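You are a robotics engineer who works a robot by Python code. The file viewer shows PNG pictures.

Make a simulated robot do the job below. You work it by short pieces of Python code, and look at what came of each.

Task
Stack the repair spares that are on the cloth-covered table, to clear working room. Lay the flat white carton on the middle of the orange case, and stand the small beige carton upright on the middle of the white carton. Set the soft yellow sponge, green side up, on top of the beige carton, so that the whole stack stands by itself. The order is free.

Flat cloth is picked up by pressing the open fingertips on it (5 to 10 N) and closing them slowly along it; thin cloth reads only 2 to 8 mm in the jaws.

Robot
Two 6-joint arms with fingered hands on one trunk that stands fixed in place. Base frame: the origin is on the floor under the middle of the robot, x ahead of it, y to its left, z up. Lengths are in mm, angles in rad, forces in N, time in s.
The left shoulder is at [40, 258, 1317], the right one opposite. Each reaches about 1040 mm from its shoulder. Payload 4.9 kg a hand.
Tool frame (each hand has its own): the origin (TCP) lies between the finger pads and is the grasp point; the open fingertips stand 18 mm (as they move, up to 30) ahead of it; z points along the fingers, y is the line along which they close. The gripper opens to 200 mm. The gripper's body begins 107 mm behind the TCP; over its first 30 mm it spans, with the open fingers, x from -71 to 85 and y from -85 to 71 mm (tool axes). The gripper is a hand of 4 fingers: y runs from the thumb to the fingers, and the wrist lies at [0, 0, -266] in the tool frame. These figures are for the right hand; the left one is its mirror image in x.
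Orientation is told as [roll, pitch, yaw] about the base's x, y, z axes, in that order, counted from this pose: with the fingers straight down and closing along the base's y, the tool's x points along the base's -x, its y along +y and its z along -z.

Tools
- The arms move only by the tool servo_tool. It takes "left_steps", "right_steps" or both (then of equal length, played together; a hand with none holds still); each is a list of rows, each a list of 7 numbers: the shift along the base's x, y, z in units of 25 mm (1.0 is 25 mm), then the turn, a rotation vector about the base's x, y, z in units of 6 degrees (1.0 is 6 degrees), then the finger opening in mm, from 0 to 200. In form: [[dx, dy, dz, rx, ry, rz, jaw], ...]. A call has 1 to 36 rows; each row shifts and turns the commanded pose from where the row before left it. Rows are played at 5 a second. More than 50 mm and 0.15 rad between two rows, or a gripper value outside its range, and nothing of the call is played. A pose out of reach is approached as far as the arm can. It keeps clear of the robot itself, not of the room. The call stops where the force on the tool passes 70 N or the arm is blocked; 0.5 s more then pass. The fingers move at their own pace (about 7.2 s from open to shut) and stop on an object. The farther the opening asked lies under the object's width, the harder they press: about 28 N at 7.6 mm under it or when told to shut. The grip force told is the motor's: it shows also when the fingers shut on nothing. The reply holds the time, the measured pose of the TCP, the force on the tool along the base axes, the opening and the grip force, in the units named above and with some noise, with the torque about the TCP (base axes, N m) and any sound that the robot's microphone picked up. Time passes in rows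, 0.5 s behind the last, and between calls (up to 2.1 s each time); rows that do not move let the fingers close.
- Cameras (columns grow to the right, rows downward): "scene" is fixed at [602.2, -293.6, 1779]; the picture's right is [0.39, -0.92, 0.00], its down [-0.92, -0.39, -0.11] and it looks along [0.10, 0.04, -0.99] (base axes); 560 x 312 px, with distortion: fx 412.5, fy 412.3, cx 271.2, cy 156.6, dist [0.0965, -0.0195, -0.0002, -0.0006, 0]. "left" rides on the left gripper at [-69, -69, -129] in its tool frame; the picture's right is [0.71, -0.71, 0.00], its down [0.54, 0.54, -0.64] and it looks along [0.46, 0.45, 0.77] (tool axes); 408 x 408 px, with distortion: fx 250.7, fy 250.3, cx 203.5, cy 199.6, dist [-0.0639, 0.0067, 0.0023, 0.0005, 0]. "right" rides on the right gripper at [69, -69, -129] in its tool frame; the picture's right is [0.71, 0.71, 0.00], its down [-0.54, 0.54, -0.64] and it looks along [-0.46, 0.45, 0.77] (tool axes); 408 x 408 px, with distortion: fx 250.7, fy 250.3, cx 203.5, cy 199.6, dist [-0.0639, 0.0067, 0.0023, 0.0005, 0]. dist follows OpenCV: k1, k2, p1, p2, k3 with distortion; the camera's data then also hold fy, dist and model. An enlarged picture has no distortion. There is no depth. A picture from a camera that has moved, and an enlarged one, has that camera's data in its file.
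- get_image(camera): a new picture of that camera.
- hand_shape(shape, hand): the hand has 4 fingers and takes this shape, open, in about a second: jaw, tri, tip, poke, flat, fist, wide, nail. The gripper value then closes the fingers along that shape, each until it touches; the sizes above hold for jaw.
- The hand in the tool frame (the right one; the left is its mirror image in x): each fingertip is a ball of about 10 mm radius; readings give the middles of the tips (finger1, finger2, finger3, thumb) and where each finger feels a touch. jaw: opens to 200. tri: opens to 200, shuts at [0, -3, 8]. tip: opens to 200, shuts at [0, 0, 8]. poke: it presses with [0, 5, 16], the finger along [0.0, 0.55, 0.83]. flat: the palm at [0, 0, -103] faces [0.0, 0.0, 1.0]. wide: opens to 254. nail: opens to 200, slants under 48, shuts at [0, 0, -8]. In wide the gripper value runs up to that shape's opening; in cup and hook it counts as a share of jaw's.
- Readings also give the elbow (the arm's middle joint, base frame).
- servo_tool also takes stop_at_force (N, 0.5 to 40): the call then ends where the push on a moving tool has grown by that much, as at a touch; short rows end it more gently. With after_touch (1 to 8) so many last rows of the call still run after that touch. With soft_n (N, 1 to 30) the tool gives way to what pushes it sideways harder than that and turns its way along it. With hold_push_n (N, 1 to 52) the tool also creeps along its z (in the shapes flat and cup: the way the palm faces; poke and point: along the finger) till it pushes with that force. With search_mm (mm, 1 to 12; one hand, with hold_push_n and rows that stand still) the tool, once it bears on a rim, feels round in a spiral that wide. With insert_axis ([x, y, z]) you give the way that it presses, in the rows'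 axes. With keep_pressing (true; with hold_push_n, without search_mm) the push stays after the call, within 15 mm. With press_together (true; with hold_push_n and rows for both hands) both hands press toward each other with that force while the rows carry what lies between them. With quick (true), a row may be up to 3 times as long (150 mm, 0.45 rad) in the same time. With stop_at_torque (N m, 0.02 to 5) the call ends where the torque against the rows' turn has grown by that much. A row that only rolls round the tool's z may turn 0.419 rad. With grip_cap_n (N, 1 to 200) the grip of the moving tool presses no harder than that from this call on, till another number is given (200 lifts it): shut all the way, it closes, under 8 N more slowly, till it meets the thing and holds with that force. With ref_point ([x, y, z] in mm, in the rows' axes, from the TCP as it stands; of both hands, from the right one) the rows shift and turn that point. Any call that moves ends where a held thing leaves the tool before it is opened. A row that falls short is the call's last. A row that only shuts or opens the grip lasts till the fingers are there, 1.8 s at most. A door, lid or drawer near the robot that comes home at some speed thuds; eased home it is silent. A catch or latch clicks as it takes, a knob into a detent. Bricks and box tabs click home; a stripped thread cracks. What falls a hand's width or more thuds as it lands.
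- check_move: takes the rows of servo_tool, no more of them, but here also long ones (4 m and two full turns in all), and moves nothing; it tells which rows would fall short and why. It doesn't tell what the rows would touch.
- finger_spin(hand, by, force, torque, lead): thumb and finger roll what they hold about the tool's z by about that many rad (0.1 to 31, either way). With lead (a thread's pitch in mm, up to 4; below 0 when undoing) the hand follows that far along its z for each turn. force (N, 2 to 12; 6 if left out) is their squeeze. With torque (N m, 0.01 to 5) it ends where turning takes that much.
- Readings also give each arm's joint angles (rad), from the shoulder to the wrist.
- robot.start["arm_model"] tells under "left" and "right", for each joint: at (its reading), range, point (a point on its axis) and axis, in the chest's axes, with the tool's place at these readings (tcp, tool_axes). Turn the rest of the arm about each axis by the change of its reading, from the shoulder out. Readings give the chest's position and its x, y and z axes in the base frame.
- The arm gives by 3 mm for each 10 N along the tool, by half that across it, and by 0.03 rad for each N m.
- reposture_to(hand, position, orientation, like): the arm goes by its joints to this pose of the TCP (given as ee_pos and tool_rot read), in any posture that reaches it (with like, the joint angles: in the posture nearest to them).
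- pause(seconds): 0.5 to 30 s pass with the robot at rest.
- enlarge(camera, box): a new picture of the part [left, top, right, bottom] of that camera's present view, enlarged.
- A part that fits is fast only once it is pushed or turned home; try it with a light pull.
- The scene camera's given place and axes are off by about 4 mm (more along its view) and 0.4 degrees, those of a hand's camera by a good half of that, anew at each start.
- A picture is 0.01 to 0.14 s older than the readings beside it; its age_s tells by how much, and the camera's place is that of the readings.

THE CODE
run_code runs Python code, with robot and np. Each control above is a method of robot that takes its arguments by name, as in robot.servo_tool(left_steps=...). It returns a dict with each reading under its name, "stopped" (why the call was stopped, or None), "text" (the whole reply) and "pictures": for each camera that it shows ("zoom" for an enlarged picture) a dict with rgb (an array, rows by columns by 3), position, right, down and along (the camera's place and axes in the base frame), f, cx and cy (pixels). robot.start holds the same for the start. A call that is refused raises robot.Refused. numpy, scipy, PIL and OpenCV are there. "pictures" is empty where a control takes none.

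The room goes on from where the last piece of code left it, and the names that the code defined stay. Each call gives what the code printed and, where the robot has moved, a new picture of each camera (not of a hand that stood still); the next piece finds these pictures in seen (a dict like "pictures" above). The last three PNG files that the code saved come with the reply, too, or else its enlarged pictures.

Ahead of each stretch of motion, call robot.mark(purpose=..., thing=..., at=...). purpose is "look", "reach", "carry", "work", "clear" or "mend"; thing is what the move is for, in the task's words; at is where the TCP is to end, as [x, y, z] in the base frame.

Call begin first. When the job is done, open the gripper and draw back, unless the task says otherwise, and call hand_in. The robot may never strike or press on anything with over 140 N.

Request:
begin()

```text
The code runs in /workdir/runs/start0.
time: 0.0
left_ee_pos: [737.2, 20.1, 1059.2]
left_tool_rot: [0.002, -0.001, -0.451]
left_wrist_force: [0.4, -1.1, -0.5]
left_ft_torque: [0.01, -0.02, 0.01]
left_grip_width: 199.6
left_gripper_force: 0.1
left_shape: jaw
left_fingertips: [[-110.3, -0.5, 7.6], [-0.5, 109.9, 7.9], [110.3, -0.5, 7.4], [0.1, -109.3, 7.5]]
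left_joint angles: [1.147, -0.358, 0.0, 0.799, 0.888, -2.578, 2.435]
left_elbow: [372.5, 126.2, 1204.7]
right_ee_pos: [498.6, -566.9, 1098.8]
right_tool_rot: [0.0, -0.002, -0.448]
right_wrist_force: [-0.5, 0.4, -0.1]
right_ft_torque: [0.02, 0.02, 0.03]
right_grip_width: 199.8
right_gripper_force: 0.0
right_shape: jaw
right_fingertips: [[108.5, 0.1, 7.5], [0.1, 109.2, 8.2], [-108.5, 0.2, 8.1], [-0.8, -110.9, 8.3]]
right_joint angles: [-0.253, 2.053, 0.0, 1.717, 2.443, -1.487, -0.553]
right_elbow: [114.1, -587.8, 1476.6]
chest position: [0.6, -0.2, 1317.9]
chest axes: [[1.0, 0.0, 0.0], [0.0, 1.0, 0.0], [0.0, 0.0, 1.0]]
at 0 s; pictures: scene, right, left
```

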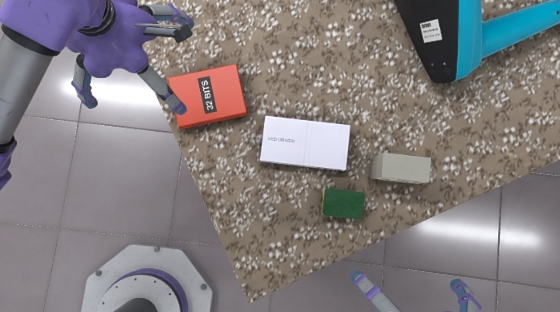

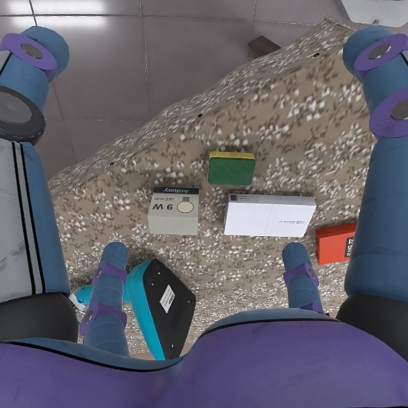

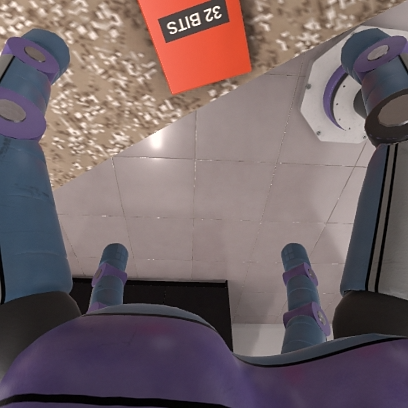

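```python
import cv2, json
from PIL import Image
st=robot.start
print(st.keys())
for k,p in st['pictures'].items():
    print(k,{a:(b if a!='rgb' else b.shape) for a,b in p.items()})
print(st['arm_model'])
z1=robot.enlarge(camera='scene',box=[240,100,450,240])
z2=robot.enlarge(camera='scene',box=[150,45,270,145])
z3=robot.enlarge(camera='right',box=[135,130,335,260])
for z in (z1,z2,z3):
    p=z['pictures']['zoom'];print({a:(b if a!='rgb' else b.shape) for a,b in p.items()})
```

```text
dict_keys(['stopped', 'text', 'time', 'left_ee_pos', 'left_tool_rot', 'left_wrist_force', 'left_ft_torque', 'left_grip_width', 'left_gripper_force', 'left_shape', 'left_fingertips', 'left_joint angles', 'left_elbow', 'right_ee_pos', 'right_tool_rot', 'right_wrist_force', 'right_ft_torque', 'right_grip_width', 'right_gripper_force', 'right_shape', 'right_fingertips', 'right_joint angles', 'right_elbow', 'chest position', 'chest axes', 'pictures', 'arm_model'])
scene {'position': array([ 602.2, -293.6, 1779. ]), 'right': array([ 0.3905, -0.9206,  0.    ]), 'down': array([-0.9153, -0.3882, -0.1076]), 'along': array([ 0.099 ,  0.042 , -0.9942]), 'f': 412.5, 'cx': 271.2, 'cy': 156.6, 'fy': 412.3, 'dist': array([ 0.0965, -0.0195, -0.0002, -0.0006,  0.    ]), 'model': 'radial', 'age_s': 0.079, 'rgb': (312, 560, 3)}
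right {'position': array([ 405.4, -599.6, 1228.6]), 'right': array([-3.296e-01,  9.441e-01, -1.000e-04]), 'down': array([0.7233, 0.2526, 0.6426]), 'along': array([ 0.6067,  0.2117, -0.7662]), 'f': 250.7, 'cx': 203.5, 'cy': 199.6, 'fy': 250.3, 'dist': array([-0.0639,  0.0067,  0.0023,  0.0005,  0.    ]), 'model': 'radial', 'age_s': 0.043, 'rgb': (408, 408, 3)}
left {'position': array([ 769.4,  -70. , 1189.6]), 'right': array([-0.9441, -0.3296, -0.0019]), 'down': array([-0.2534,  0.7222,  0.6437]), 'along': array([-0.2108,  0.6082, -0.7653]), 'f': 250.7, 'cx': 203.5, 'cy': 199.6, 'fy': 250.3, 'dist': array([-0.0639,  0.0067,  0.0023,  0.0005,  0.    ]), 'model': 'radial', 'age_s': 0.037, 'rgb': (408, 408, 3)}
{'left': {'at': [1.14651, -0.35867, 0.0, 0.79954, 0.88802, -2.5782, 2.43526], 'range': [[-1.15192, 2.96706], [-0.40143, 2.56563], [0.0, 0.0], [0.03491, 2.51327], [-2.86234, 2.86234], [-2.86234, 2.86234], [-3.00197, 3.00197]], 'point': [[40.0, 181.6, 0.0], [40.0, 258.1, 0.0], [135.5, 218.8, -43.1], [371.9, 127.1, -114.0], [495.9, 87.7, -94.8], [736.6, 21.5, 9.3], [736.7, 21.6, -45.7]], 'axis': [[0.0, -1.0, 0.0], [0.4116, 0.0, 0.9114], [0.0, 0.0, 0.0], [-0.3199, -0.9364, 0.1445], [-0.89, 0.2447, -0.3848], [-0.8382, -0.2201, 0.4989], [-0.0013, -0.0007, 1.0]], 'slides': [False, False, False, False, False, False, False], 'tcp': [737.0, 21.7, -256.4], 'tool_axes': [[-0.9006, 0.4347, -0.0009], [0.4347, 0.9006, 0.0012], [0.0013, 0.0007, -1.0]]}, 'right': {'at': [-0.25255, 2.05163, 0.0, 1.71793, 2.44398, -1.48702, -0.55309], 'range': [[-1.15192, 2.96706], [-0.40143, 2.56563], [0.0, 0.0], [0.03491, 2.51327], [-2.86234, 2.86234], [-2.86234, 2.86234], [-3.00197, 3.00197]], 'point': [[40.0, -181.7, 0.0], [40.0, -258.1, 0.0], [52.9, -357.4, 50.1], [114.9, -589.0, 158.9], [243.0, -601.1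, 132.4], [497.6, -566.0, 47.8], [497.6, -566.0, -7.2]], 'axis': [[0.0, -1.0, 0.0], [-0.9683, 0.0, 0.2499], [0.0, 0.0, 0.0], [0.2216, 0.4625, 0.8585], [0.9409, 0.13, -0.3129], [0.4661, -0.7298, -0.5002], [0.0, 0.0, -1.0]], 'slides': [False, False, False, False, False, False, False], 'tcp': [497.6, -566.0, -217.9], 'tool_axes': [[-0.9008, 0.4343, 0.0], [0.4343, 0.9008, 0.0], [0.0, 0.0, -1.0]]}}
{'position': array([ 602.2, -293.6, 1779. ]), 'right': array([ 0.3905, -0.9206,  0.    ]), 'down': array([-0.9153, -0.3882, -0.1076]), 'along': array([ 0.099 ,  0.042 , -0.9942]), 'f': 921.5, 'cx': 118.1, 'cy': 126.1, 'age_s': 0.079, 'rgb': (312, 560, 3)}
{'position': array([ 602.2, -293.6, 1779. ]), 'right': array([ 0.3905, -0.9206,  0.    ]), 'down': array([-0.9153, -0.3882, -0.1076]), 'along': array([ 0.099 ,  0.042 , -0.9942]), 'f': 1293.7, 'cx': 470.2, 'cy': 347.7, 'age_s': 0.079, 'rgb': (312, 560, 3)}
{'position': array([ 405.4, -599.6, 1228.6]), 'right': array([-3.296e-01,  9.441e-01, -1.000e-04]), 'down': array([0.7233, 0.2526, 0.6426]), 'along': array([ 0.6067,  0.2117, -0.7662]), 'f': 501.6, 'cx': 138.5, 'cy': 213.9, 'age_s': 0.043, 'rgb': (408, 408, 3)}
at 0 s; pictures: 002_zoom.png, 003_zoom.png, 004_zoom.png
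```

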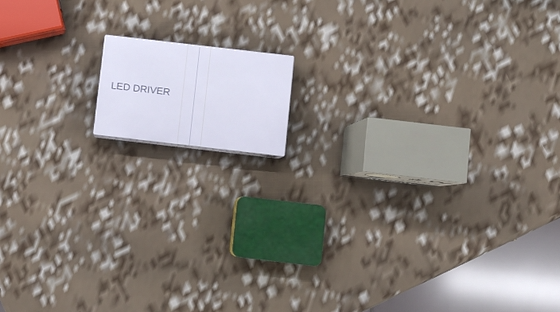

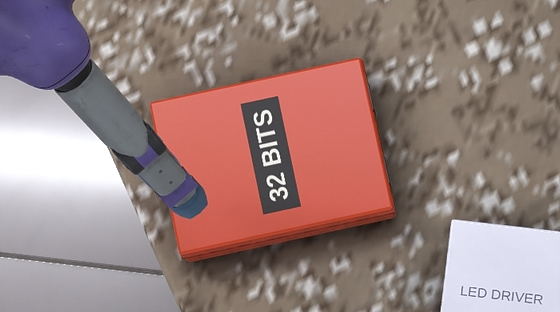

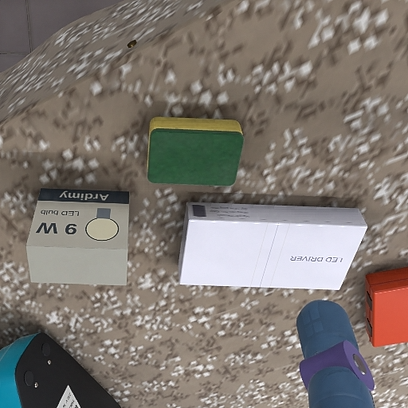

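```python
def zoom(cam,box):
    return robot.enlarge(camera=cam,box=box)['pictures']['zoom']
def save(p,name,s=2):
    im=cv2.resize(p['rgb'],None,fx=s,fy=s,interpolation=cv2.INTER_CUBIC)
    Image.fromarray(im).save(name)
Z={}
Z['sw']=zoom('scene',[250,110,360,176])
Z['rw']=zoom('right',[218,165,322,269])
Z['lo']=zoom('left',[130,0,260,130])
for k in ('sw','rw','lo'): save(Z[k],k+'.png')
```

```text
at 0 s; pictures: sw.png, rw.png, lo.png
```

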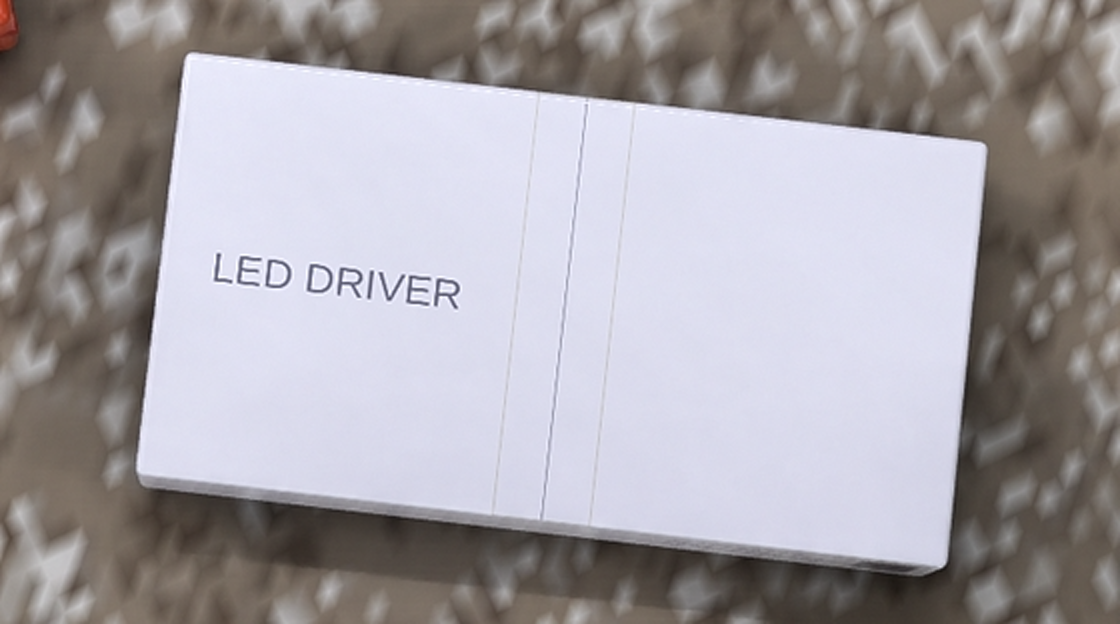

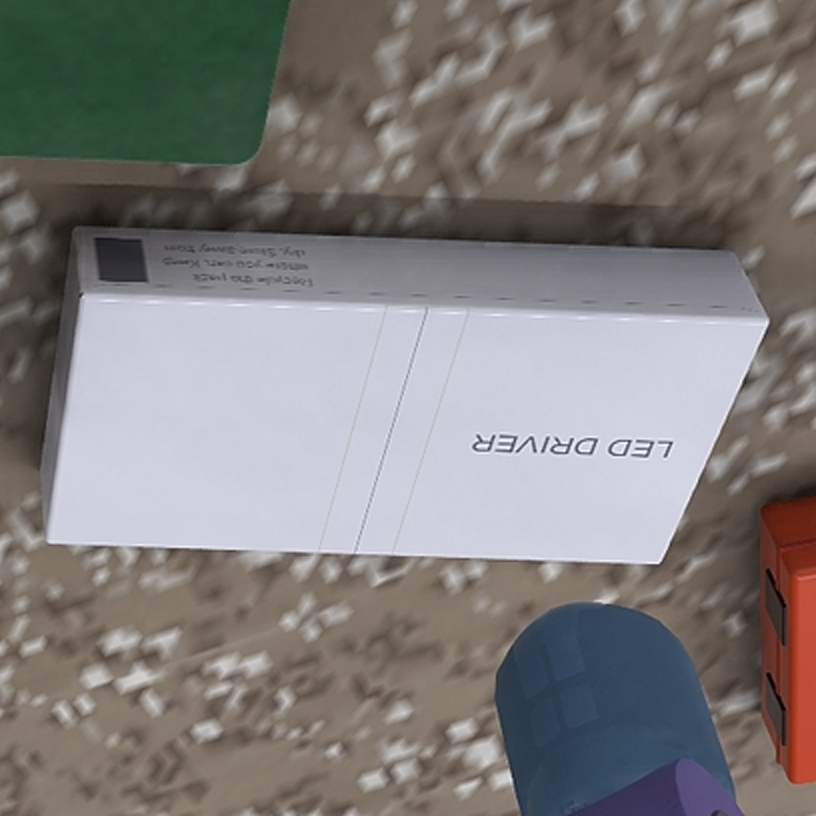

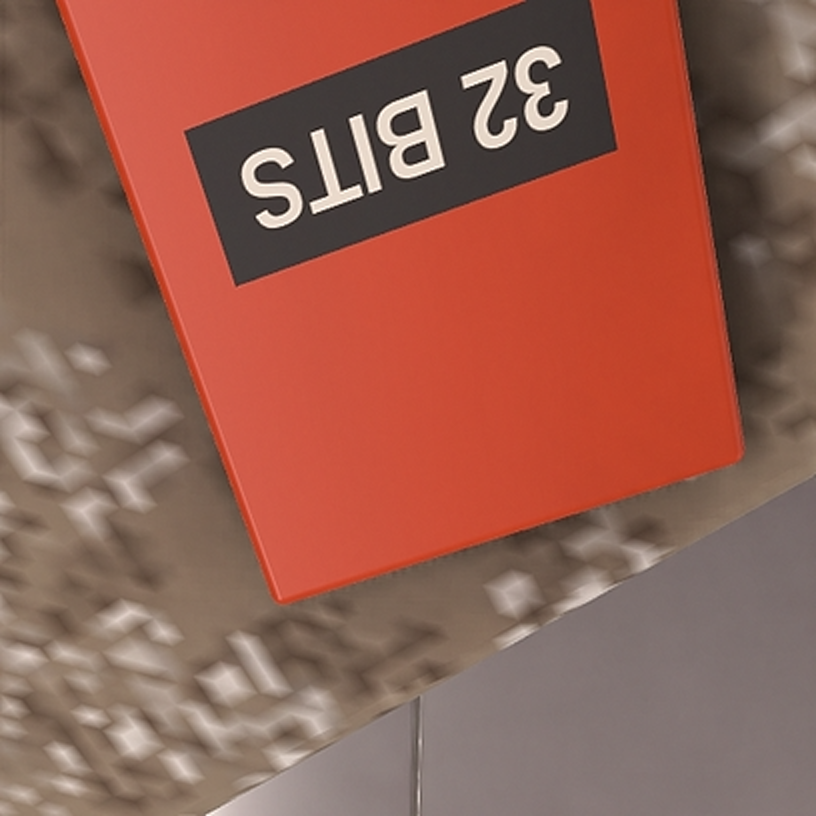

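```python
Z['sb']=zoom('scene',[310,145,450,225])
Z['rb']=zoom('right',[142,135,262,255])
Z['so']=zoom('scene',[150,58,270,134])
for k in ('sb','rb','so'): save(Z[k],k+'.png')
```

```text
at 0 s; pictures: sb.png, rb.png, so.png
```

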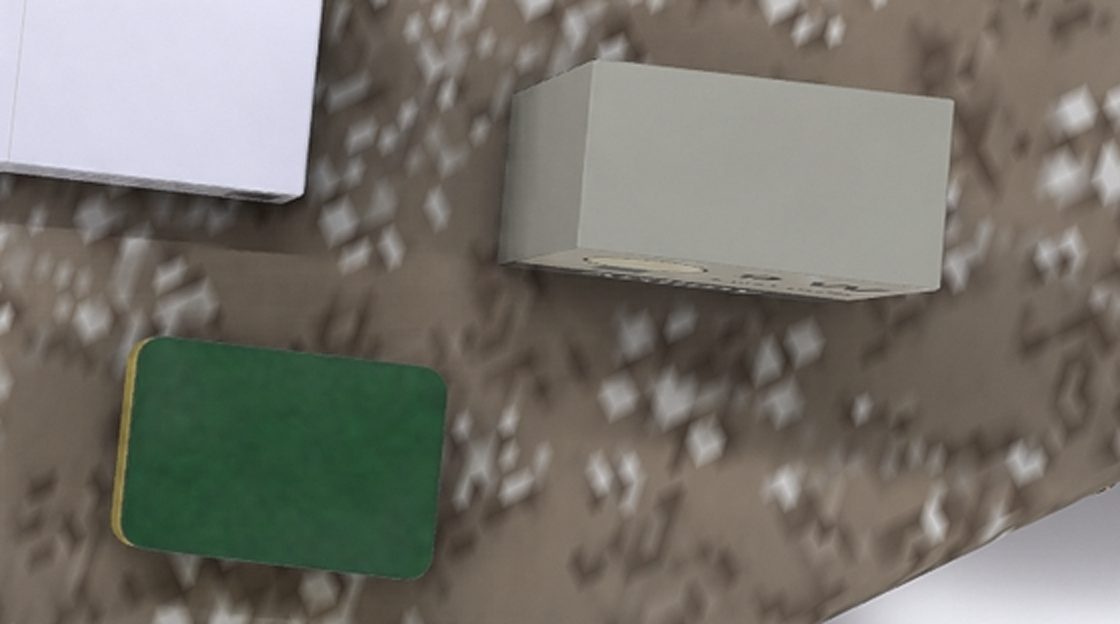

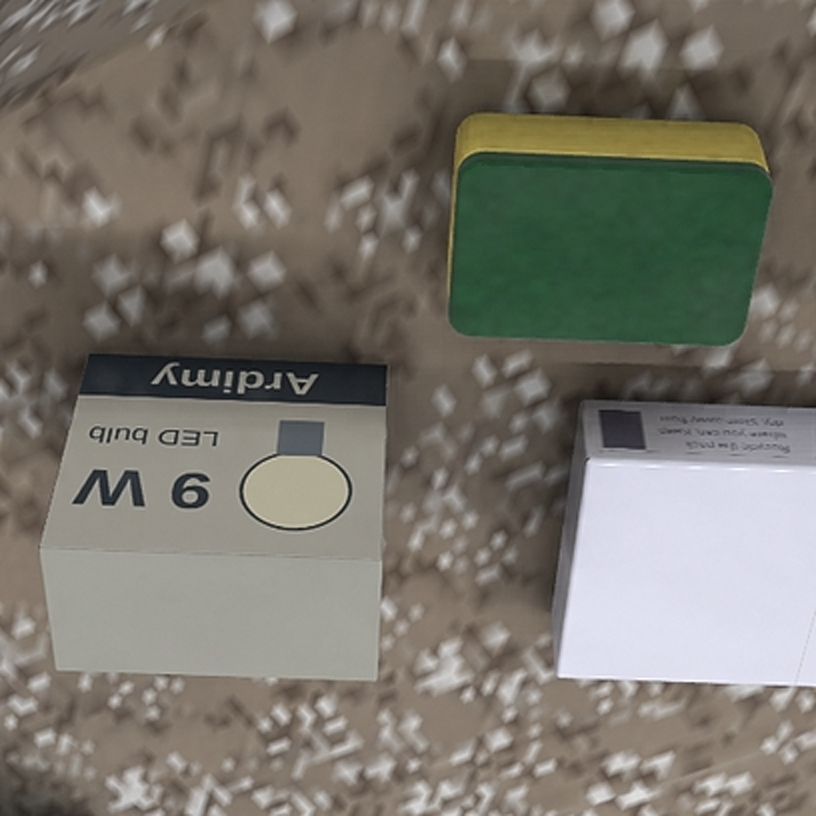

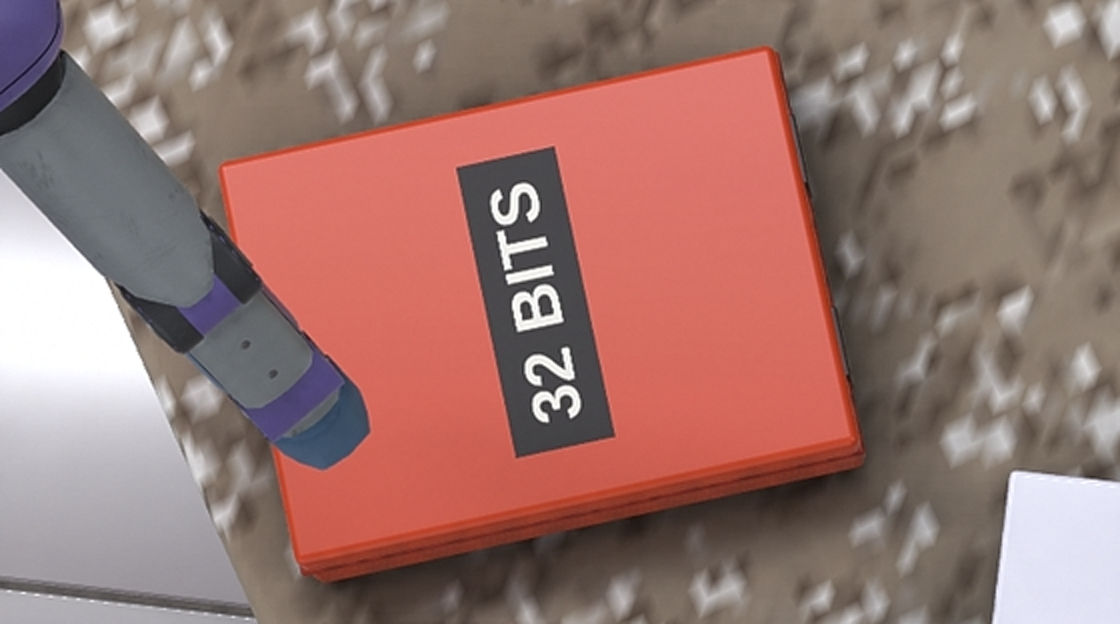

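```python
np.set_printoptions(precision=1,suppress=True,linewidth=160)
def ray(p,u,v,s=2):
    u=(u+0.5)/s-0.5; v=(v+0.5)/s-0.5
    if 'dist' in p:
        K=np.array([[p['f'],0,p['cx']],[0,p['fy'],p['cy']],[0,0,1]])
        x,y=cv2.undistortPoints(np.array([[[u,v]]],float),K,np.array(p['dist']))[0,0]
    else:
        x=(u-p['cx'])/p['f']; y=(v-p['cy'])/p['f']
    d=p['along']+x*p['right']+y*p['down']
    return np.array(p['position'],float),d/np.linalg.norm(d)
def tri(*rs):
    A=np.zeros((3,3));b=np.zeros(3)
    for o,d in rs:
        M=np.eye(3)-np.outer(d,d);A+=M;b+=M@o
    X=np.linalg.solve(A,b)
    return X,np.array([np.linalg.norm(np.cross(X-o,d)) for o,d in rs])
def atz(r,z):
    o,d=r;return o+d*(z-o[2])/d[2]
def proj(p,X,s=1):
    X=np.asarray(X,float)-p['position']
    c=np.array([X@p['right'],X@p['down'],X@p['along']])
    if 'dist' in p:
        K=np.array([[p['f'],0,p['cx']],[0,p['fy'],p['cy']],[0,0,1]])
        uv=cv2.projectPoints(c.reshape(1,1,3),np.zeros(3),np.zeros(3),K,np.array(p['dist']))[0][0,0]
    else: uv=np.array([p['f']*c[0]/c[2]+p['cx'],p['f']*c[1]/c[2]+p['cy']])
    return (uv+0.5)*s-0.5
M={'w_far_left':(('sw',186,52),('rw',663,563)),
'w_far_right':(('sw',988,143),('rw',47,543)),
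'w_near_right':(('sw',947,567),('rw',81,294)),
'w_near_left':(('sw',136,473),('rw',769,320)),
'w_seam_far':(('sw',587,100),('rw',355,553)),
'w_seam_near':(('sw',542,519),('rw',427,309)),
'w_near_right_bot':(('sw',927,576),('rw',73,226)),
'w_near_left_bot':(('sw',142,487),('rw',733,251)),
'b_far_left':(('sb',595,59),('rb',377,680)),
'b_far_right':(('sb',953,99),('rb',56,669)),
'b_near_right':(('sb',940,290),('rb',41,546)),
'b_near_left':(('sb',578,247),('rb',382,560)),
'b_near_left_bot':(('sb',499,263),('rb',387,365)),
'b_near_right_bot':(('sb',838,302),('rb',89,353)),
'o_lab1':(('so',456,168),('lo',236,287)),
'o_lab2':(('so',555,146),('lo',184,131)),
'o_lab3':(('so',516,458),('lo',617,151)),
'o_far_left':(('so',219,163),('lo',277,605)),
'o_near_left':(('so',299,566),('lo',745,461)),
}
P={}
for k,v in M.items():
    X,e=tri(*[ray(Z[a],u,w) for a,u,w in v]);P[k]=X;print(k,X,e)
```

```text
w_far_left [ 783.2 -197.6  798.4] [3.7 3.7]
w_far_right [ 842.3 -394.8  797.5] [3.4 3.4]
w_near_right [ 737.8 -426.2  797.6] [2.8 2.8]
w_near_left [ 679.4 -229.1  798.3] [2.7 2.7]
w_seam_far [ 812.2 -296.7  798.4] [3.3 3.3]
w_seam_near [ 708.7 -327.7  798.8] [2.8 2.8]
w_near_right_bot [ 737.9 -426.4  765.7] [3. 3.]
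w_near_left_bot [ 679.  -229.9  766.9] [3. 3.]
b_far_left [ 798.4 -479.5  860.8] [2.7 2.7]
b_far_right [ 828.5 -578.4  859.6] [2.6 2.6]
b_near_right [ 775.5 -593.8  860.3] [2.8 2.8]
b_near_left [ 746.4 -494.9  861.1] [2.5 2.5]
b_near_left_bot [ 747.  -495.   763.8] [2.9 2.9]
b_near_right_bot [ 776.5 -595.4  764.5] [4.8 4.8]
o_lab1 [806.1  -6.1 783.8] [3.7 3.7]
o_lab2 [825.5 -29.3 774.8] [3.4 3.4]
o_lab3 [731.5 -60.1 790.1] [3.6 3.6]
o_far_left [775.9  49.2 817.3] [3.4 3.4]
o_near_left [677.4 -14.9 795.8] [3.9 3.9]
at 0 s; pictures: none, as the robot has not moved
```

```python
Z['ro']=zoom('right',[300,205,370,275])
save(Z['ro'],'ro.png')
Z['sf']=zoom('scene',[330,240,500,312]); save(Z['sf'],'sf.png')
Z['sl']=zoom('scene',[0,0,220,130]); save(Z['sl'],'sl.png')
```

```text
at 0 s; pictures: ro.png, sf.png, sl.png
```

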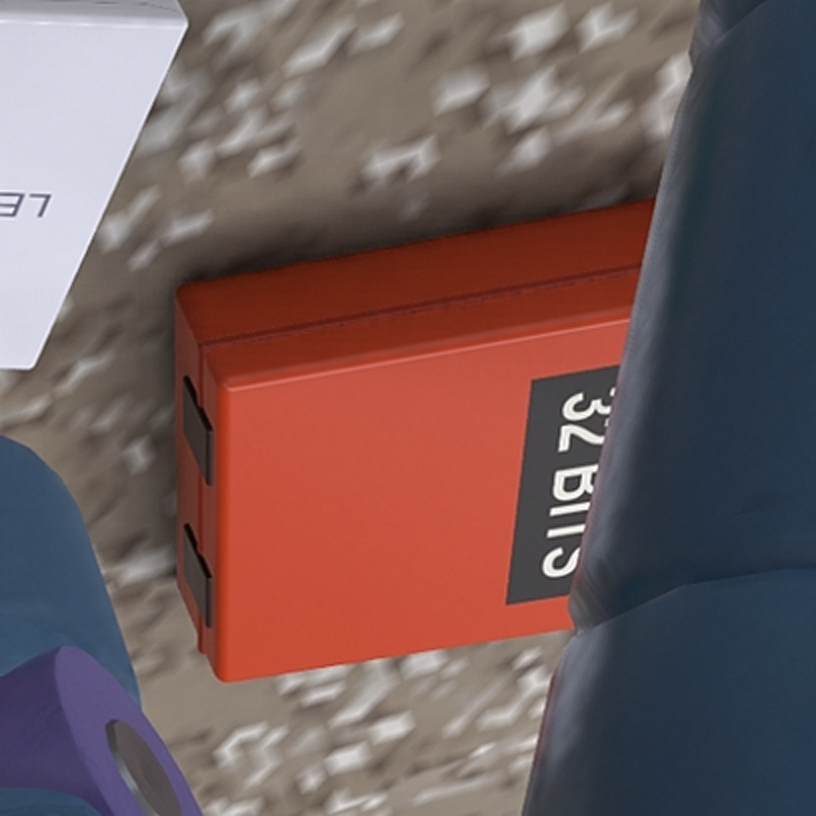

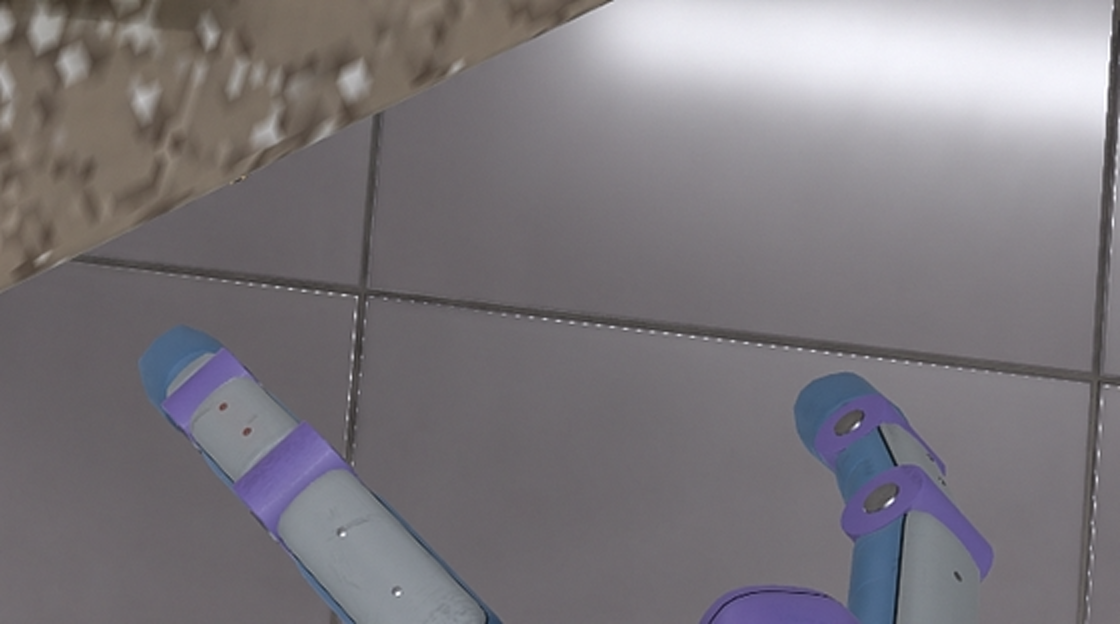

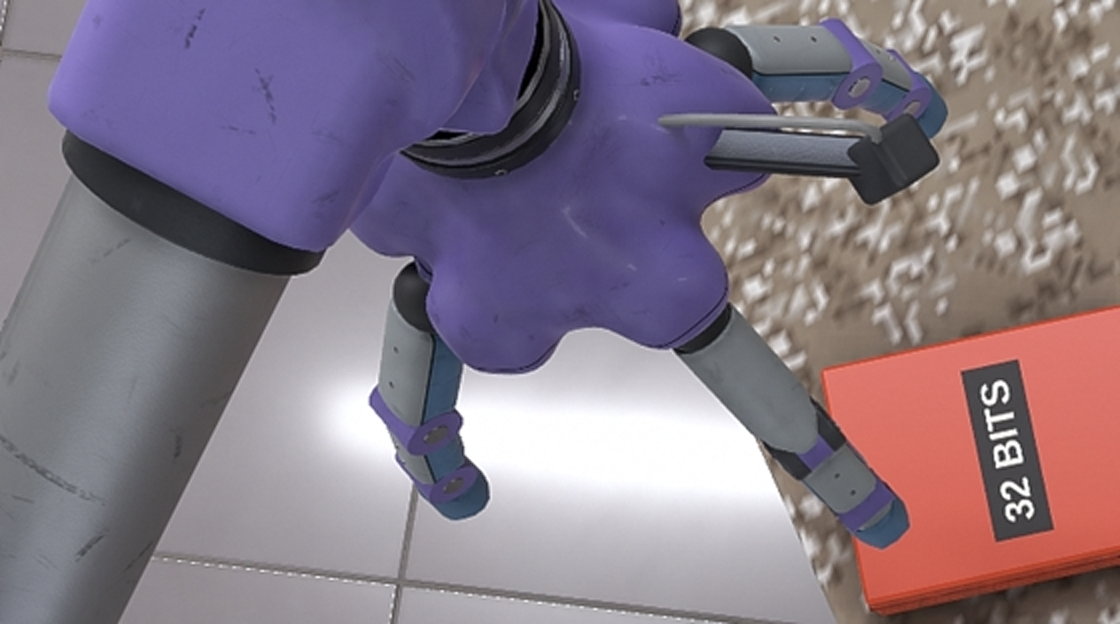

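```python
from scipy.spatial.transform import Rotation as Rot
from scipy.optimize import least_squares
R0=np.diag([-1.,1,-1])
def Rtool(rpy): return Rot.from_euler('xyz',rpy).as_matrix()@R0
def rpy_of(R): return Rot.from_matrix(R@R0.T).as_euler('xyz')
for h in ('left','right'):
    R=Rtool(st[h+'_tool_rot'])
    for t in st[h+'_fingertips']:
        X=np.array(st[h+'_ee_pos'])+R@np.array(t)
        print(h,X,proj(Z['sl' if h=='left' else 'sf'],X,2))
M.update({'o_lab2':(('so',555,146),('lo',184,131),('ro',506,605)),
'o_lab4':(('so',615,436),('ro',532,379)),
'o_near_right':(('so',856,442),('ro',222,384)),
'o_far_right':(('so',773,46),('ro',222,682))})
for k in ('o_lab2','o_lab4','o_near_right','o_far_right'):
    X,e=tri(*[ray(Z[a],u,w) for a,u,w in M[k]]);P[k]=X;print(k,X,e)
AM=st['arm_model'];CH=np.array(st['chest position'])
def fk(h,q,pts=False):
    m=AM[h];T=np.eye(4);out=[]
    for i in range(7):
        a=np.array(m['axis'][i]);p=np.array(m['point'][i])
        out.append(T[:3,:3]@p+T[:3,3]+CH)
        if np.linalg.norm(a)<.5: continue
        R=Rot.from_rotvec(a/np.linalg.norm(a)*(q[i]-m['at'][i])).as_matrix()
        A=np.eye(4);A[:3,:3]=R;A[:3,3]=p-R@p;T=T@A
    pos=T[:3,:3]@np.array(m['tcp'])+T[:3,3]+CH;R=T[:3,:3]@np.array(m['tool_axes']).T
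    return (pos,R,out) if pts else (pos,R)
for h in ('left','right'):
    for e in (0.035,0.1,0.2,0.3,0.4,0.5,0.6,0.8):
        q=list(AM[h]['at']);q[3]=e
        p,R,o=fk(h,q,True);print(h,e,np.linalg.norm(o[5]-o[1]))
```

```text
left [ 836.3  -28.4 1051.7] [912.8 117.7]
left [ 785.6  118.8 1051.5] [504.4  90.6]
left [ 637.7   67.7 1051.7] [457.  493.5]
left [ 689.5  -78.2 1051.5] [872.9 518.3]
right [ 400.9 -519.8 1091.1] [ 161.8 1046.4]
right [ 545.8 -468.4 1090.6] [186.7 370.4]
right [ 596.5 -613.7 1090.9] [831.7 414. ]
right [ 451.3 -667.2 1090.5] [ 830.1 1095.6]
o_lab2 [820.4 -32.7 798.3] [5.3 2.8 2.8]
o_lab4 [746.8 -87.4 800.3] [3.5 3.5]
o_near_right [ 773.4 -152.9  798.6] [3.2 3.2]
o_far_right [872.7 -82.2 799.5] [4.2 4.2]
left 0.035 772.03916459634
left 0.1 773.319349734795
left 0.2 773.6954452563152
left 0.3 772.1396639796353
left 0.4 768.6559064323001
left 0.5 763.252907157228
left 0.6 755.9442136385317
left 0.8 735.6877913051908
right 0.035 772.0450387507237
right 0.1 773.3303550456887
right 0.2 773.714308412278
right 0.3 772.1663236687322
right 0.4 768.6902817097392
right 0.5 763.2948975367357
right 0.6 755.9936992253201
right 0.8 735.751830874153
at 0 s; pictures: none, as the robot has not moved
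```

```python
def ortho(p,z,x0,x1,y0,y1,res=1.0):
    xs=np.arange(x1,x0,-res);ys=np.arange(y1,y0,-res)
    X,Y=np.meshgrid(xs,ys,indexing='ij')
    D=np.stack([X,Y,np.full_like(X,z)],-1)-p['position']
    c=np.stack([D@p['right'],D@p['down'],D@p['along']],-1)
    x=c[...,0]/c[...,2];y=c[...,1]/c[...,2]
    fy=p['f']
    if 'dist' in p:
        k1,k2,p1,p2,k3=p['dist'];r2=x*x+y*y;f=1+k1*r2+k2*r2*r2
        x,y=x*f+2*p1*x*y+p2*(r2+2*x*x),y*f+p1*(r2+2*y*y)+2*p2*x*y;fy=p['fy']
    u=(p['f']*x+p['cx']).astype(np.float32);v=(fy*y+p['cy']).astype(np.float32)
    return cv2.remap(p['rgb'],u,v,cv2.INTER_CUBIC,borderValue=0)
def zoom_at(cam,base,X,r):
    uv=np.array([proj(base,np.array(X)+np.array([a,b,0])) for a in (-r,r) for b in (-r,r)])
    H,W=base['rgb'].shape[:2]
    lo=uv.min(0);hi=uv.max(0)
    if lo.min()<0 or hi[0]>W or hi[1]>H: return None
    return zoom(cam,[int(lo[0]),int(lo[1]),int(np.ceil(hi[0])),int(np.ceil(hi[1]))])
def match(pa,pb,X,r=28,s=14,res=0.5):
    x,y,z=X
    A=cv2.cvtColor(ortho(pa,z,x-r-s,x+r+s,y-r-s,y+r+s,res),cv2.COLOR_RGB2GRAY).astype(np.float32)
    B=cv2.cvtColor(ortho(pb,z,x-r,x+r,y-r,y+r,res),cv2.COLOR_RGB2GRAY).astype(np.float32)
    C=cv2.matchTemplate(A,B,cv2.TM_CCOEFF_NORMED)
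    i,j=np.unravel_index(C.argmax(),C.shape)
    if min(i,j)==0 or i==C.shape[0]-1 or j==C.shape[1]-1: return 0,None
    di=0.5*(C[i-1,j]-C[i+1,j])/(C[i-1,j]-2*C[i,j]+C[i+1,j]);dj=0.5*(C[i,j-1]-C[i,j+1])/(C[i,j-1]-2*C[i,j]+C[i,j+1])
    return C[i,j],np.array([x+s-(i+di)*res,y+s-(j+dj)*res,z])
B0=st['pictures'];cloth=[]
cand={'right':[(x,y) for x in range(520,1120,80) for y in range(-640,0,80)],
      'left':[(x,y) for x in range(480,1100,50) for y in range(-80,200,50)]}
for cam in cand:
  for x,y in cand[cam]:
    X=np.array([x,y,765.])
    try:
        pa=zoom_at('scene',B0['scene'],X,44);pb=zoom_at(cam,B0[cam],X,24) if pa else None
    except robot.Refused as e: continue
    if pa is None or pb is None: continue
    c,Xs=match(pa,pb,X,r=22)
    if c>0.88:
        cloth.append((cam,X,Xs));print(cam,X,round(float(c),2),Xs-X)
Image.fromarray(np.hstack([ortho(B0[c],765,380,1180,-750,200,2) for c in ('scene','right','left')])).save('o.png')
```

```text
right [ 520. -400.  765.] 1.0 [ 4.3 -2.5  0. ]
right [ 520. -320.  765.] 0.99 [ 4.6 -2.9  0. ]
right [ 520. -240.  765.] 1.0 [ 5.  -3.4  0. ]
right [ 600. -480.  765.] 1.0 [ 4. -3.  0.]
right [ 600. -400.  765.] 0.91 [ 3.8 -3.1  0. ]
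right [ 600. -320.  765.] 0.99 [ 4.7 -3.1  0. ]
right [ 600. -240.  765.] 1.0 [ 4.9 -3.5  0. ]
right [ 600. -160.  765.] 0.94 [ 5.1 -4.1  0. ]
right [ 680. -560.  765.] 0.99 [ 4.1 -3.8  0. ]
right [ 680. -320.  765.] 0.97 [ 3.8 -3.9  0. ]
right [ 680. -160.  765.] 1.0 [ 5.2 -4.4  0. ]
right [ 760. -640.  765.] 0.99 [ 4.  -4.7  0. ]
right [ 840. -640.  765.] 1.0 [ 4.9 -5.6  0. ]
right [ 920. -640.  765.] 0.99 [ 5.7 -6.   0. ]
right [ 920. -400.  765.] 0.99 [ 5.7 -4.8  0. ]
right [ 920. -320.  765.] 0.97 [ 5.1 -5.1  0. ]
right [ 920. -240.  765.] 0.96 [ 5.1 -5.3  0. ]
right [1000. -560.  765.] 0.99 [ 6.3 -6.1  0. ]
right [1000. -480.  765.] 0.99 [ 6.6 -5.7  0. ]
right [1000. -400.  765.] 0.99 [ 6.2 -5.4  0. ]
right [1000. -320.  765.] 0.99 [ 6.  -5.3  0. ]
right [1000. -240.  765.] 0.99 [ 6.  -5.3  0. ]
right [1000. -160.  765.] 0.99 [ 6.  -5.5  0. ]
right [1080. -480.  765.] 0.99 [ 7. -6.  0.]
right [1080. -400.  765.] 0.99 [ 6.9 -5.8  0. ]
right [1080. -320.  765.] 1.0 [ 6.7 -5.5  0. ]
left [630. -80. 765.] 1.0 [ 2.1 -6.9  0. ]
left [730. -30. 765.] 0.89 [ 9.5 -1.1  0. ]
left [780.  20. 765.] 0.89 [ 5.9 -2.6  0. ]
left [830.  70. 765.] 0.99 [ 4.  -7.3  0. ]
left [830. 120. 765.] 0.99 [ 4.4 -7.1  0. ]
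left [880.  20. 765.] 0.99 [ 4.2 -7.5  0. ]
left [930.  20. 765.] 1.0 [ 4.6 -7.7  0. ]
at 0 s; pictures: o.png
```

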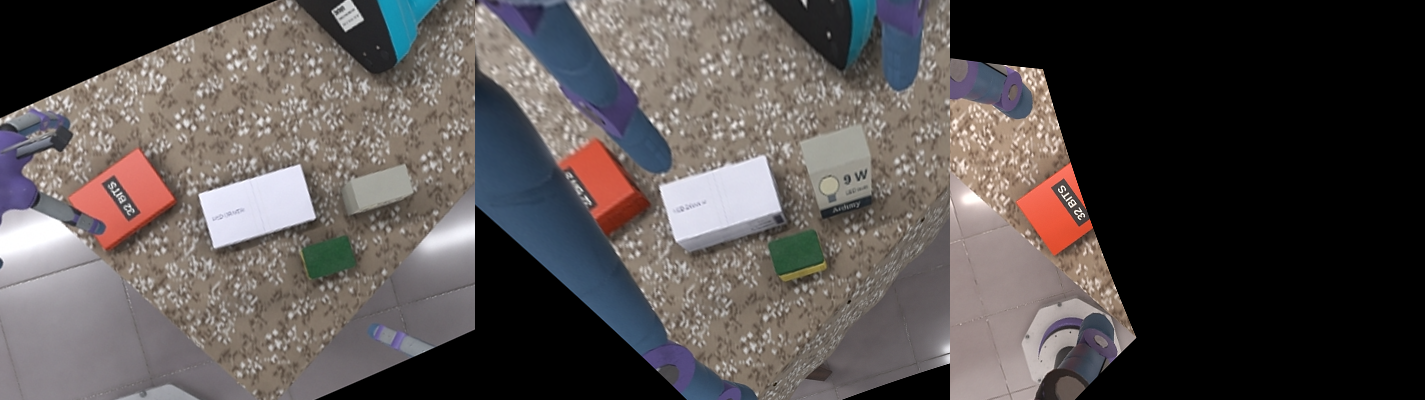

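```python
def adj(p,e):
    q=dict(p);R=Rot.from_rotvec(np.radians(e[3:])).as_matrix()
    q['position']=p['position']+e[:3]
    for k in ('right','down','along'): q[k]=R@p[k]
    return q
camof=lambda k:{'s':'scene','r':'right','l':'left'}[k[0]]
cl=[c for c in cloth if not (c[0]=='left' and c[1][0] in (730,780))]
clo=[(cam,proj(B0[cam],X),proj(B0['scene'],Xs)) for cam,X,Xs in cl]
tipsobs=[('sl',[637.7,67.7,1051.7],(459,490)),('sl',[689.5,-78.2,1051.5],(880,518)),('sf',[545.8,-468.4,1090.6],(182,368)),('sf',[596.5,-613.7,1090.9],(836,414))]
def res(x):
    E={'scene':x[:6],'right':x[6:12],'left':x[12:18]};zt=x[18];r=[]
    r+=list(E['scene']/np.array([2.5,2.5,5,.25,.25,.25]))
    for c in ('right','left'): r+=list(E[c]/np.array([1.6,1.6,1.6,.18,.18,.18]))
    C={c:adj(B0[c],E[c]) for c in E}
    for cam,a,b in clo:
        r+=list((atz(ray(C[cam],*a,1),zt)-atz(ray(C['scene'],*b,1),zt))[:2]/0.4)
    for k,v in M.items():
        if k in('b_near_right_bot',):continue
        rs=[ray(adj(Z[a],E[camof(a)]),u,w) for a,u,w in v]
        X,e=tri(*rs)
        for o,d in rs: r+=list(np.cross(X-o,d)/0.5)
    for k,X,uv in tipsobs:
        r+=list((atz(ray(adj(Z[k],E['scene']),*uv),X[2])-X)[:2]/1.8)
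    return np.array(r)
sol=least_squares(res,np.r_[np.zeros(18),765],loss='soft_l1',diff_step=None,x_scale=1.0,jac='3-point')
x=sol.x;print(np.round(x,2).tolist(),sol.cost,np.sqrt(np.diag(np.linalg.inv(sol.jac.T@sol.jac)))[18])
E={'scene':x[:6],'right':x[6:12],'left':x[12:18]};ZT=x[18]
for k,v in M.items():
    X,e=tri(*[ray(adj(Z[a],E[camof(a)]),u,w) for a,u,w in v]);P[k]=X;print(k,X,e)
# sponge outline
def green(p):
    h=cv2.cvtColor(p,cv2.COLOR_RGB2HSV);m=((h[...,0]>50)&(h[...,0]<90)&(h[...,1]>70)).astype(np.uint8)
    c=max(cv2.findContours(m,cv2.RETR_EXTERNAL,cv2.CHAIN_APPROX_NONE)[0],key=cv2.contourArea);return c[:,0]
for z in (785,790,795,800):
  for k in ('sb','rb'):
    p=adj(Z[k],E[camof(k)]);pts=np.array([atz(ray(p,u,v,1),z)[:2] for u,v in green(p['rgb'])],np.float32)
    print(z,k,cv2.minAreaRect(pts))
```

```text
[0.91, 0.11, 1.03, 0.09, 0.16, 0.24, 0.11, -0.3, -0.7, -0.31, -0.13, -0.12, 0.61, -2.6, 0.45, -0.2, -0.06, -0.04, 760.82] 13.91469081154509 2.2851373273423636
w_far_left [ 784.6 -196.8  793.7] [0.4 0.4]
w_far_right [ 843.8 -395.1  794.1] [0.3 0.3]
w_near_right [ 739.  -426.7  794.2] [0. 0.]
w_near_left [ 680.2 -228.5  793.8] [0.3 0.3]
w_seam_far [ 813.7 -296.5  794.3] [0.1 0.1]
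w_seam_near [ 709.8 -327.7  794.8] [0. 0.]
w_near_right_bot [ 739.1 -427.   762.1] [0.1 0.1]
w_near_left_bot [ 679.9 -229.3  762.1] [0.2 0.2]
b_far_left [ 799.7 -480.   858.2] [0.1 0.1]
b_far_right [ 829.7 -579.2  857.7] [0.2 0.2]
b_near_right [ 776.6 -594.7  858.3] [0.3 0.3]
b_near_left [ 747.4 -495.5  858.6] [0. 0.]
b_near_left_bot [ 748.2 -495.8  760.6] [0.1 0.1]
b_near_right_bot [ 777.8 -596.5  761.8] [2. 2.]
o_lab1 [803.7  -9.1 794.1] [0.1 0.1]
o_lab2 [821.1 -33.7 795.3] [0.1 0.  0.1]
o_lab3 [730.6 -61.5 794.2] [0. 0.]
o_far_left [776.9  55.8 795.9] [0. 0.]
o_near_left [676.  -15.  791.9] [0.4 0.4]
o_lab4 [748.  -85.8 794.9] [0. 0.]
o_near_right [ 774.7 -151.8  793.6] [0.2 0.2]
o_far_right [874.7 -80.5 794.2] [0.5 0.5]
785 sb ((663.4821166992188, -452.55230712890625), (64.43912506103516, 95.00813293457031), 16.62456703186035)
785 rb ((665.548095703125, -450.6289978027344), (67.64312744140625, 95.41697692871094), 16.4521484375)
790 sb ((663.1787109375, -451.7530517578125), (64.11532592773438, 94.53073120117188), 16.62447166442871)
790 rb ((662.6126098632812, -452.31414794921875), (66.87947845458984, 94.3398208618164), 16.452138900756836)
795 sb ((662.875244140625, -450.95379638671875), (63.79153060913086, 94.05329132080078), 16.62456703186035)
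795 rb ((659.6770629882812, -453.9992980957031), (66.1158676147461, 93.26264190673828), 16.45213508605957)
800 sb ((662.5718994140625, -450.1545715332031), (63.46767807006836, 93.57587432861328), 16.624483108520508)
800 rb ((656.741455078125, -455.68450927734375), (65.35222625732422, 92.1854476928711), 16.452125549316406)
at 0 s; pictures: none, as the robot has not moved
```

```python
def Rz(d): return Rot.from_euler('z',d,degrees=True).as_matrix()
def Rg(yaw,lean=0,az=0):
    a=np.radians(az)
    return Rot.from_rotvec(np.radians(lean)*np.array([np.sin(a),-np.cos(a),0])).as_matrix()@Rz(yaw)@R0
def ik(h,pos,R,q0):
    idx=[0,1,3,4,5,6];rg=np.array(AM[h]['range'])[idx]
    def f(x):
        q=np.zeros(7);q[idx]=x;p,Rr=fk(h,q)
        return np.r_[p-pos,300*Rot.from_matrix(Rr@R.T).as_rotvec()]
    s=least_squares(f,np.clip(np.array(q0)[idx],rg[:,0]+1e-3,rg[:,1]-1e-3),bounds=(rg[:,0],rg[:,1]))
    q=np.zeros(7);q[idx]=s.x;return q,np.linalg.norm(s.fun)
def row(p0,Ra,p1,Rb,j): return list((np.array(p1)-p0)/25)+list(np.degrees(Rot.from_matrix(Rb@Ra.T).as_rotvec())/6)+[j]
p0=np.array(st['right_ee_pos']);Ra=Rtool(st['right_tool_rot'])
WC=np.array([761.9,-311.8]);OC=np.array([775.7,-47.7]);BC=np.array([788.4,-537.4]);SC=np.array([663.2,-451.8])
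for lean in (5,6,7,8):
    R1=Rg(16.8-45,lean,16.8);R2=Rg(35.2-45,lean,35.2)
    t1=np.r_[WC,780.5]-15*R1[:,2];t2=np.r_[OC,814]-15*R2[:,2]
    q1,e1=ik('right',t1,R1,st['right_joint angles']);q2,e2=ik('right',t2,R2,q1)
    print(lean,np.round(q1,2).tolist(),round(e1,1),np.round(q2,2).tolist(),round(e2,1))
    r=robot.check_move(right_steps=[row(p0,Ra,t1,R1,200),row(t1,R1,t2,R2,200)]);print(r['text'])
r=robot.check_move(left_steps=[[-8,14,1,0,0,0,200]]);print(r['text'])
```

```text
5 [-1.11, 2.57, 0.0, 1.53, 0.48, 0.37, 0.88] 202.8 [-0.92, 2.57, 0.0, 1.9, 1.16, 0.37, -0.07] 358.9
right hand would fall short: row 1, 2 (row 1: joint 2 at its end (1 is at the shoulder); short by 305.0 mm and 0.052 rad; no clear posture reaches the last pose from here; it does with the tool turned by [0.297, -0.436, 0.0] rad about the base axes)
right fingertips at the last pose, as now bent (base frame): [[667.0, -28.0, 815.0], [793.0, 60.0, 828.0], [881.0, -66.0, 828.0], [755.0, -155.0, 814.0]]
6 [-1.12, 2.57, 0.0, 1.53, 0.52, 0.36, 0.84] 200.1 [-0.92, 2.57, 0.0, 1.9, 1.18, 0.37, -0.1] 356.4
right hand would fall short: row 1, 2 (row 1: joint 2 at its end (1 is at the shoulder); short by 303.0 mm and 0.07 rad; no clear posture reaches the last pose from here; it does with the tool turned by [0.297, -0.436, 0.0] rad about the base axes)
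right fingertips at the last pose, as now bent (base frame): [[667.0, -28.0, 813.0], [792.0, 60.0, 829.0], [881.0, -66.0, 829.0], [756.0, -155.0, 813.0]]
7 [-1.12, 2.57, 0.0, 1.53, 0.56, 0.36, 0.8] 197.4 [-0.93, 2.57, 0.0, 1.9, 1.21, 0.38, -0.13] 353.8
right hand would fall short: row 1, 2 (row 1: joint 2 at its end (1 is at the shoulder); short by 299.0 mm and 0.07 rad; no clear posture reaches the last pose from here; it does with the tool turned by [0.297, -0.436, 0.0] rad about the base axes)
right fingertips at the last pose, as now bent (base frame): [[667.0, -28.0, 812.0], [792.0, 60.0, 830.0], [881.0, -66.0, 830.0], [756.0, -155.0, 812.0]]
8 [-1.12, 2.57, 0.0, 1.53, 0.61, 0.35, 0.76] 194.8 [-0.93, 2.57, 0.0, 1.9, 1.23, 0.39, -0.16] 351.3
right hand would fall short: row 1, 2 (row 1: joint 2 at its end (1 is at the shoulder); short by 298.0 mm and 0.087 rad; no clear posture reaches the last pose from here; it does with the tool turned by [0.297, -0.436, 0.0] rad about the base axes)
right fingertips at the last pose, as now bent (base frame): [[667.0, -28.0, 811.0], [792.0, 60.0, 832.0], [881.0, -66.0, 832.0], [756.0, -155.0, 810.0]]
left hand would fall short: row 1 (row 1: joint 5 at its end (1 is at the shoulder); short by 367.0 mm and 0.0 rad; no clear posture reaches the last pose from here; it does with the tool turned by [-0.122, -0.244, 0.0] rad about the base axes)
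left fingertips at the last pose, as now bent (base frame): [[636.0, 324.0, 1077.0], [585.0, 471.0, 1078.0], [438.0, 420.0, 1077.0], [489.0, 273.0, 1077.0]]
at 0 s; pictures: scene
```

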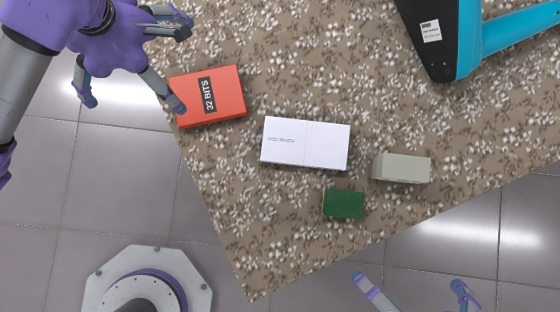

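```python
import time
def rotm(a,t):
    K=np.array([[0,-a[2],a[1]],[a[2],0,-a[0]],[-a[1],a[0],0]]);return np.eye(3)+np.sin(t)*K+(1-np.cos(t))*K@K
MM={h:dict(a=[np.array(a)/max(np.linalg.norm(a),1e-9) for a in AM[h]['axis']],p=[np.array(p)+CH for p in AM[h]['point']],at=np.array(AM[h]['at']),rg=np.array(AM[h]['range']),tcp=np.array(AM[h]['tcp'])+CH,R=Rot.from_matrix(np.array(AM[h]['tool_axes']).T).as_matrix()) for h in AM}
IDX=[0,1,3,4,5,6]
def fkj(h,q):
    m=MM[h];R=np.eye(3);t=np.zeros(3);A=[];Pn=[]
    for i in IDX:
        A.append(R@m['a'][i]);Pn.append(R@m['p'][i]+t)
        r=rotm(m['a'][i],q[i]-m['at'][i]);t=t+R@(m['p'][i]-r@m['p'][i]);R=R@r
    pos=R@m['tcp']+t;A=np.array(A);Pn=np.array(Pn)
    return pos,R@m['R'],np.vstack([np.cross(A,pos-Pn).T,300*A.T]),Pn
def ik(h,pos,R,q0,n=80,lim=True):
    q=np.array(q0,float);rg=MM[h]['rg']
    for k in range(n):
        p,Rr,J,_=fkj(h,q);e=np.r_[pos-p,300*Rot.from_matrix(R@Rr.T).as_rotvec()];en=np.linalg.norm(e)
        if en<0.02:break
        d=J.T@np.linalg.solve(J@J.T+(1+en*2)*np.eye(6),e);d*=min(1,0.5/np.abs(d).max())
        q[IDX]+=d
        if lim:q=np.clip(q,rg[:,0],rg[:,1])
    return q,en
rng=np.random.default_rng(0)
def allik(h,pos,R,n=40):
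    rg=MM[h]['rg'];S=[]
    for i in range(n):
        q,e=ik(h,pos,R,rng.uniform(rg[:,0],rg[:,1]),lim=False)
        q=(q+np.pi)%(2*np.pi)-np.pi
        if e<0.5 and not any(np.abs(q-s).max()<0.05 for s in S):S.append(q)
    return [(s,bool(((s>=rg[:,0]-1e-6)&(s<=rg[:,1]+1e-6)).all())) for s in S]
def show(h,pos,R,name='',allsol=False):
    print(name,h,pos)
    for s,ok in allik(h,pos,R):
        if ok or allsol: print('   ',ok,np.round(s,2).tolist(),'elbow',fkj(h,s)[3][2])
t=time.time()
lean=7
R1=Rg(16.8-45,lean,16.8);R2=Rg(35.2-45,lean,35.2)
t1=np.r_[WC,780.5]-15*R1[:,2];t2=np.r_[OC,814]-15*R2[:,2]
show('right',p0,Ra,'start',True);show('right',t1,R1,'pick',True);show('right',t2,R2,'place',True)
show('left',np.array(st['left_ee_pos']),Rtool(st['left_tool_rot']),'start',True)
print(time.time()-t)
```

```text
start right [ 498.6 -566.9 1098.8]
    False [2.59, 0.83, 0.0, -1.38, 2.0, 1.36, 1.48] elbow [ 145.6 -534.  1548.8]
    False [0.46, 1.09, 0.0, 1.72, 2.84, 3.03, 0.7] elbow [ 145.9 -589.5 1178.1]
    False [0.46, 1.09, 0.0, 1.72, 2.63, -3.04, 0.49] elbow [ 145.9 -589.5 1178.1]
    True [-0.25, 2.05, 0.0, 1.72, 2.44, -1.48, -0.56] elbow [ 115.5 -589.6 1476. ]
    True [-0.25, 2.05, 0.0, 1.72, -1.56, 1.48, 1.73] elbow [ 115.6 -589.5 1476.1]
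    False [2.59, 0.83, 0.0, -1.38, -0.38, -1.36, -0.9] elbow [ 145.6 -534.  1548.8]
pick right [ 760.1 -312.3  795.4]
    True [0.81, 0.09, 0.0, 0.78, 0.66, -1.78, -0.6] elbow [ 331.8 -293.  1084.8]
    True [0.81, 0.09, 0.0, 0.78, 2.7, 1.78, 1.44] elbow [ 331.8 -293.1 1084.8]
    False [-1.53, 3.05, 0.0, 0.78, -0.16, 0.84, 1.7] elbow [ 413.2 -293.2 1301.4]
    False [-1.53, 3.05, 0.0, 0.78, -2.86, -0.84, -1.0] elbow [ 413.3 -293.1 1301.4]
    False [1.44, 0.09, 0.0, -0.44, 0.35, -1.04, -0.93] elbow [ 413.4 -291.1 1301.4]
place right [774.2 -48.8 828.9]
    True [1.02, -0.26, 0.0, 0.45, 2.56, 1.64, 1.48] elbow [ 365.7 -162.8 1158.1]
    False [-1.64, -2.88, 0.0, 0.45, -2.81, -1.1, -0.86] elbow [ 398.2 -162.8 1260.1]
    True [1.02, -0.26, 0.0, 0.45, 0.41, -1.64, -0.68] elbow [ 365.7 -162.7 1158.2]
    False [-1.64, -2.88, 0.0, 0.45, -0.27, 1.1, 1.68] elbow [ 398.2 -162.8 1260.1]
    False [1.32, -0.25, 0.0, -0.11, 0.34, -1.3, -0.79] elbow [ 398.8 -165.1 1260. ]
    False [-1.94, -2.89, 0.0, -0.11, -2.78, -1.43, -0.74] elbow [ 366.3 -165.2 1157.8]
start left [ 737.2   20.1 1059.2]
    True [1.14, -0.36, 0.0, 0.8, 1.94, 2.57, -2.79] elbow [ 371.7  126.  1202.7]
    False [1.83, -0.34, 0.0, -0.46, 2.74, 1.62, -2.2] elbow [ 371.9  133.6 1440.7]
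    False [-1.12, -2.78, 0.0, 0.8, -2.57, -1.42, 1.79] elbow [ 369.4  126.1 1439.6]
    False [-1.12, -2.78, 0.0, 0.8, -0.24, 1.42, -2.16] elbow [ 369.4  126.  1439.7]
    False [1.83, -0.34, 0.0, -0.46, 0.57, -1.62, 1.91] elbow [ 372.   133.6 1440.5]
    True [1.14, -0.36, 0.0, 0.8, 0.88, -2.57, 2.43] elbow [ 371.8  126.  1202.8]
0.47507500648498535
at 0 s; pictures: none, as the robot has not moved
```

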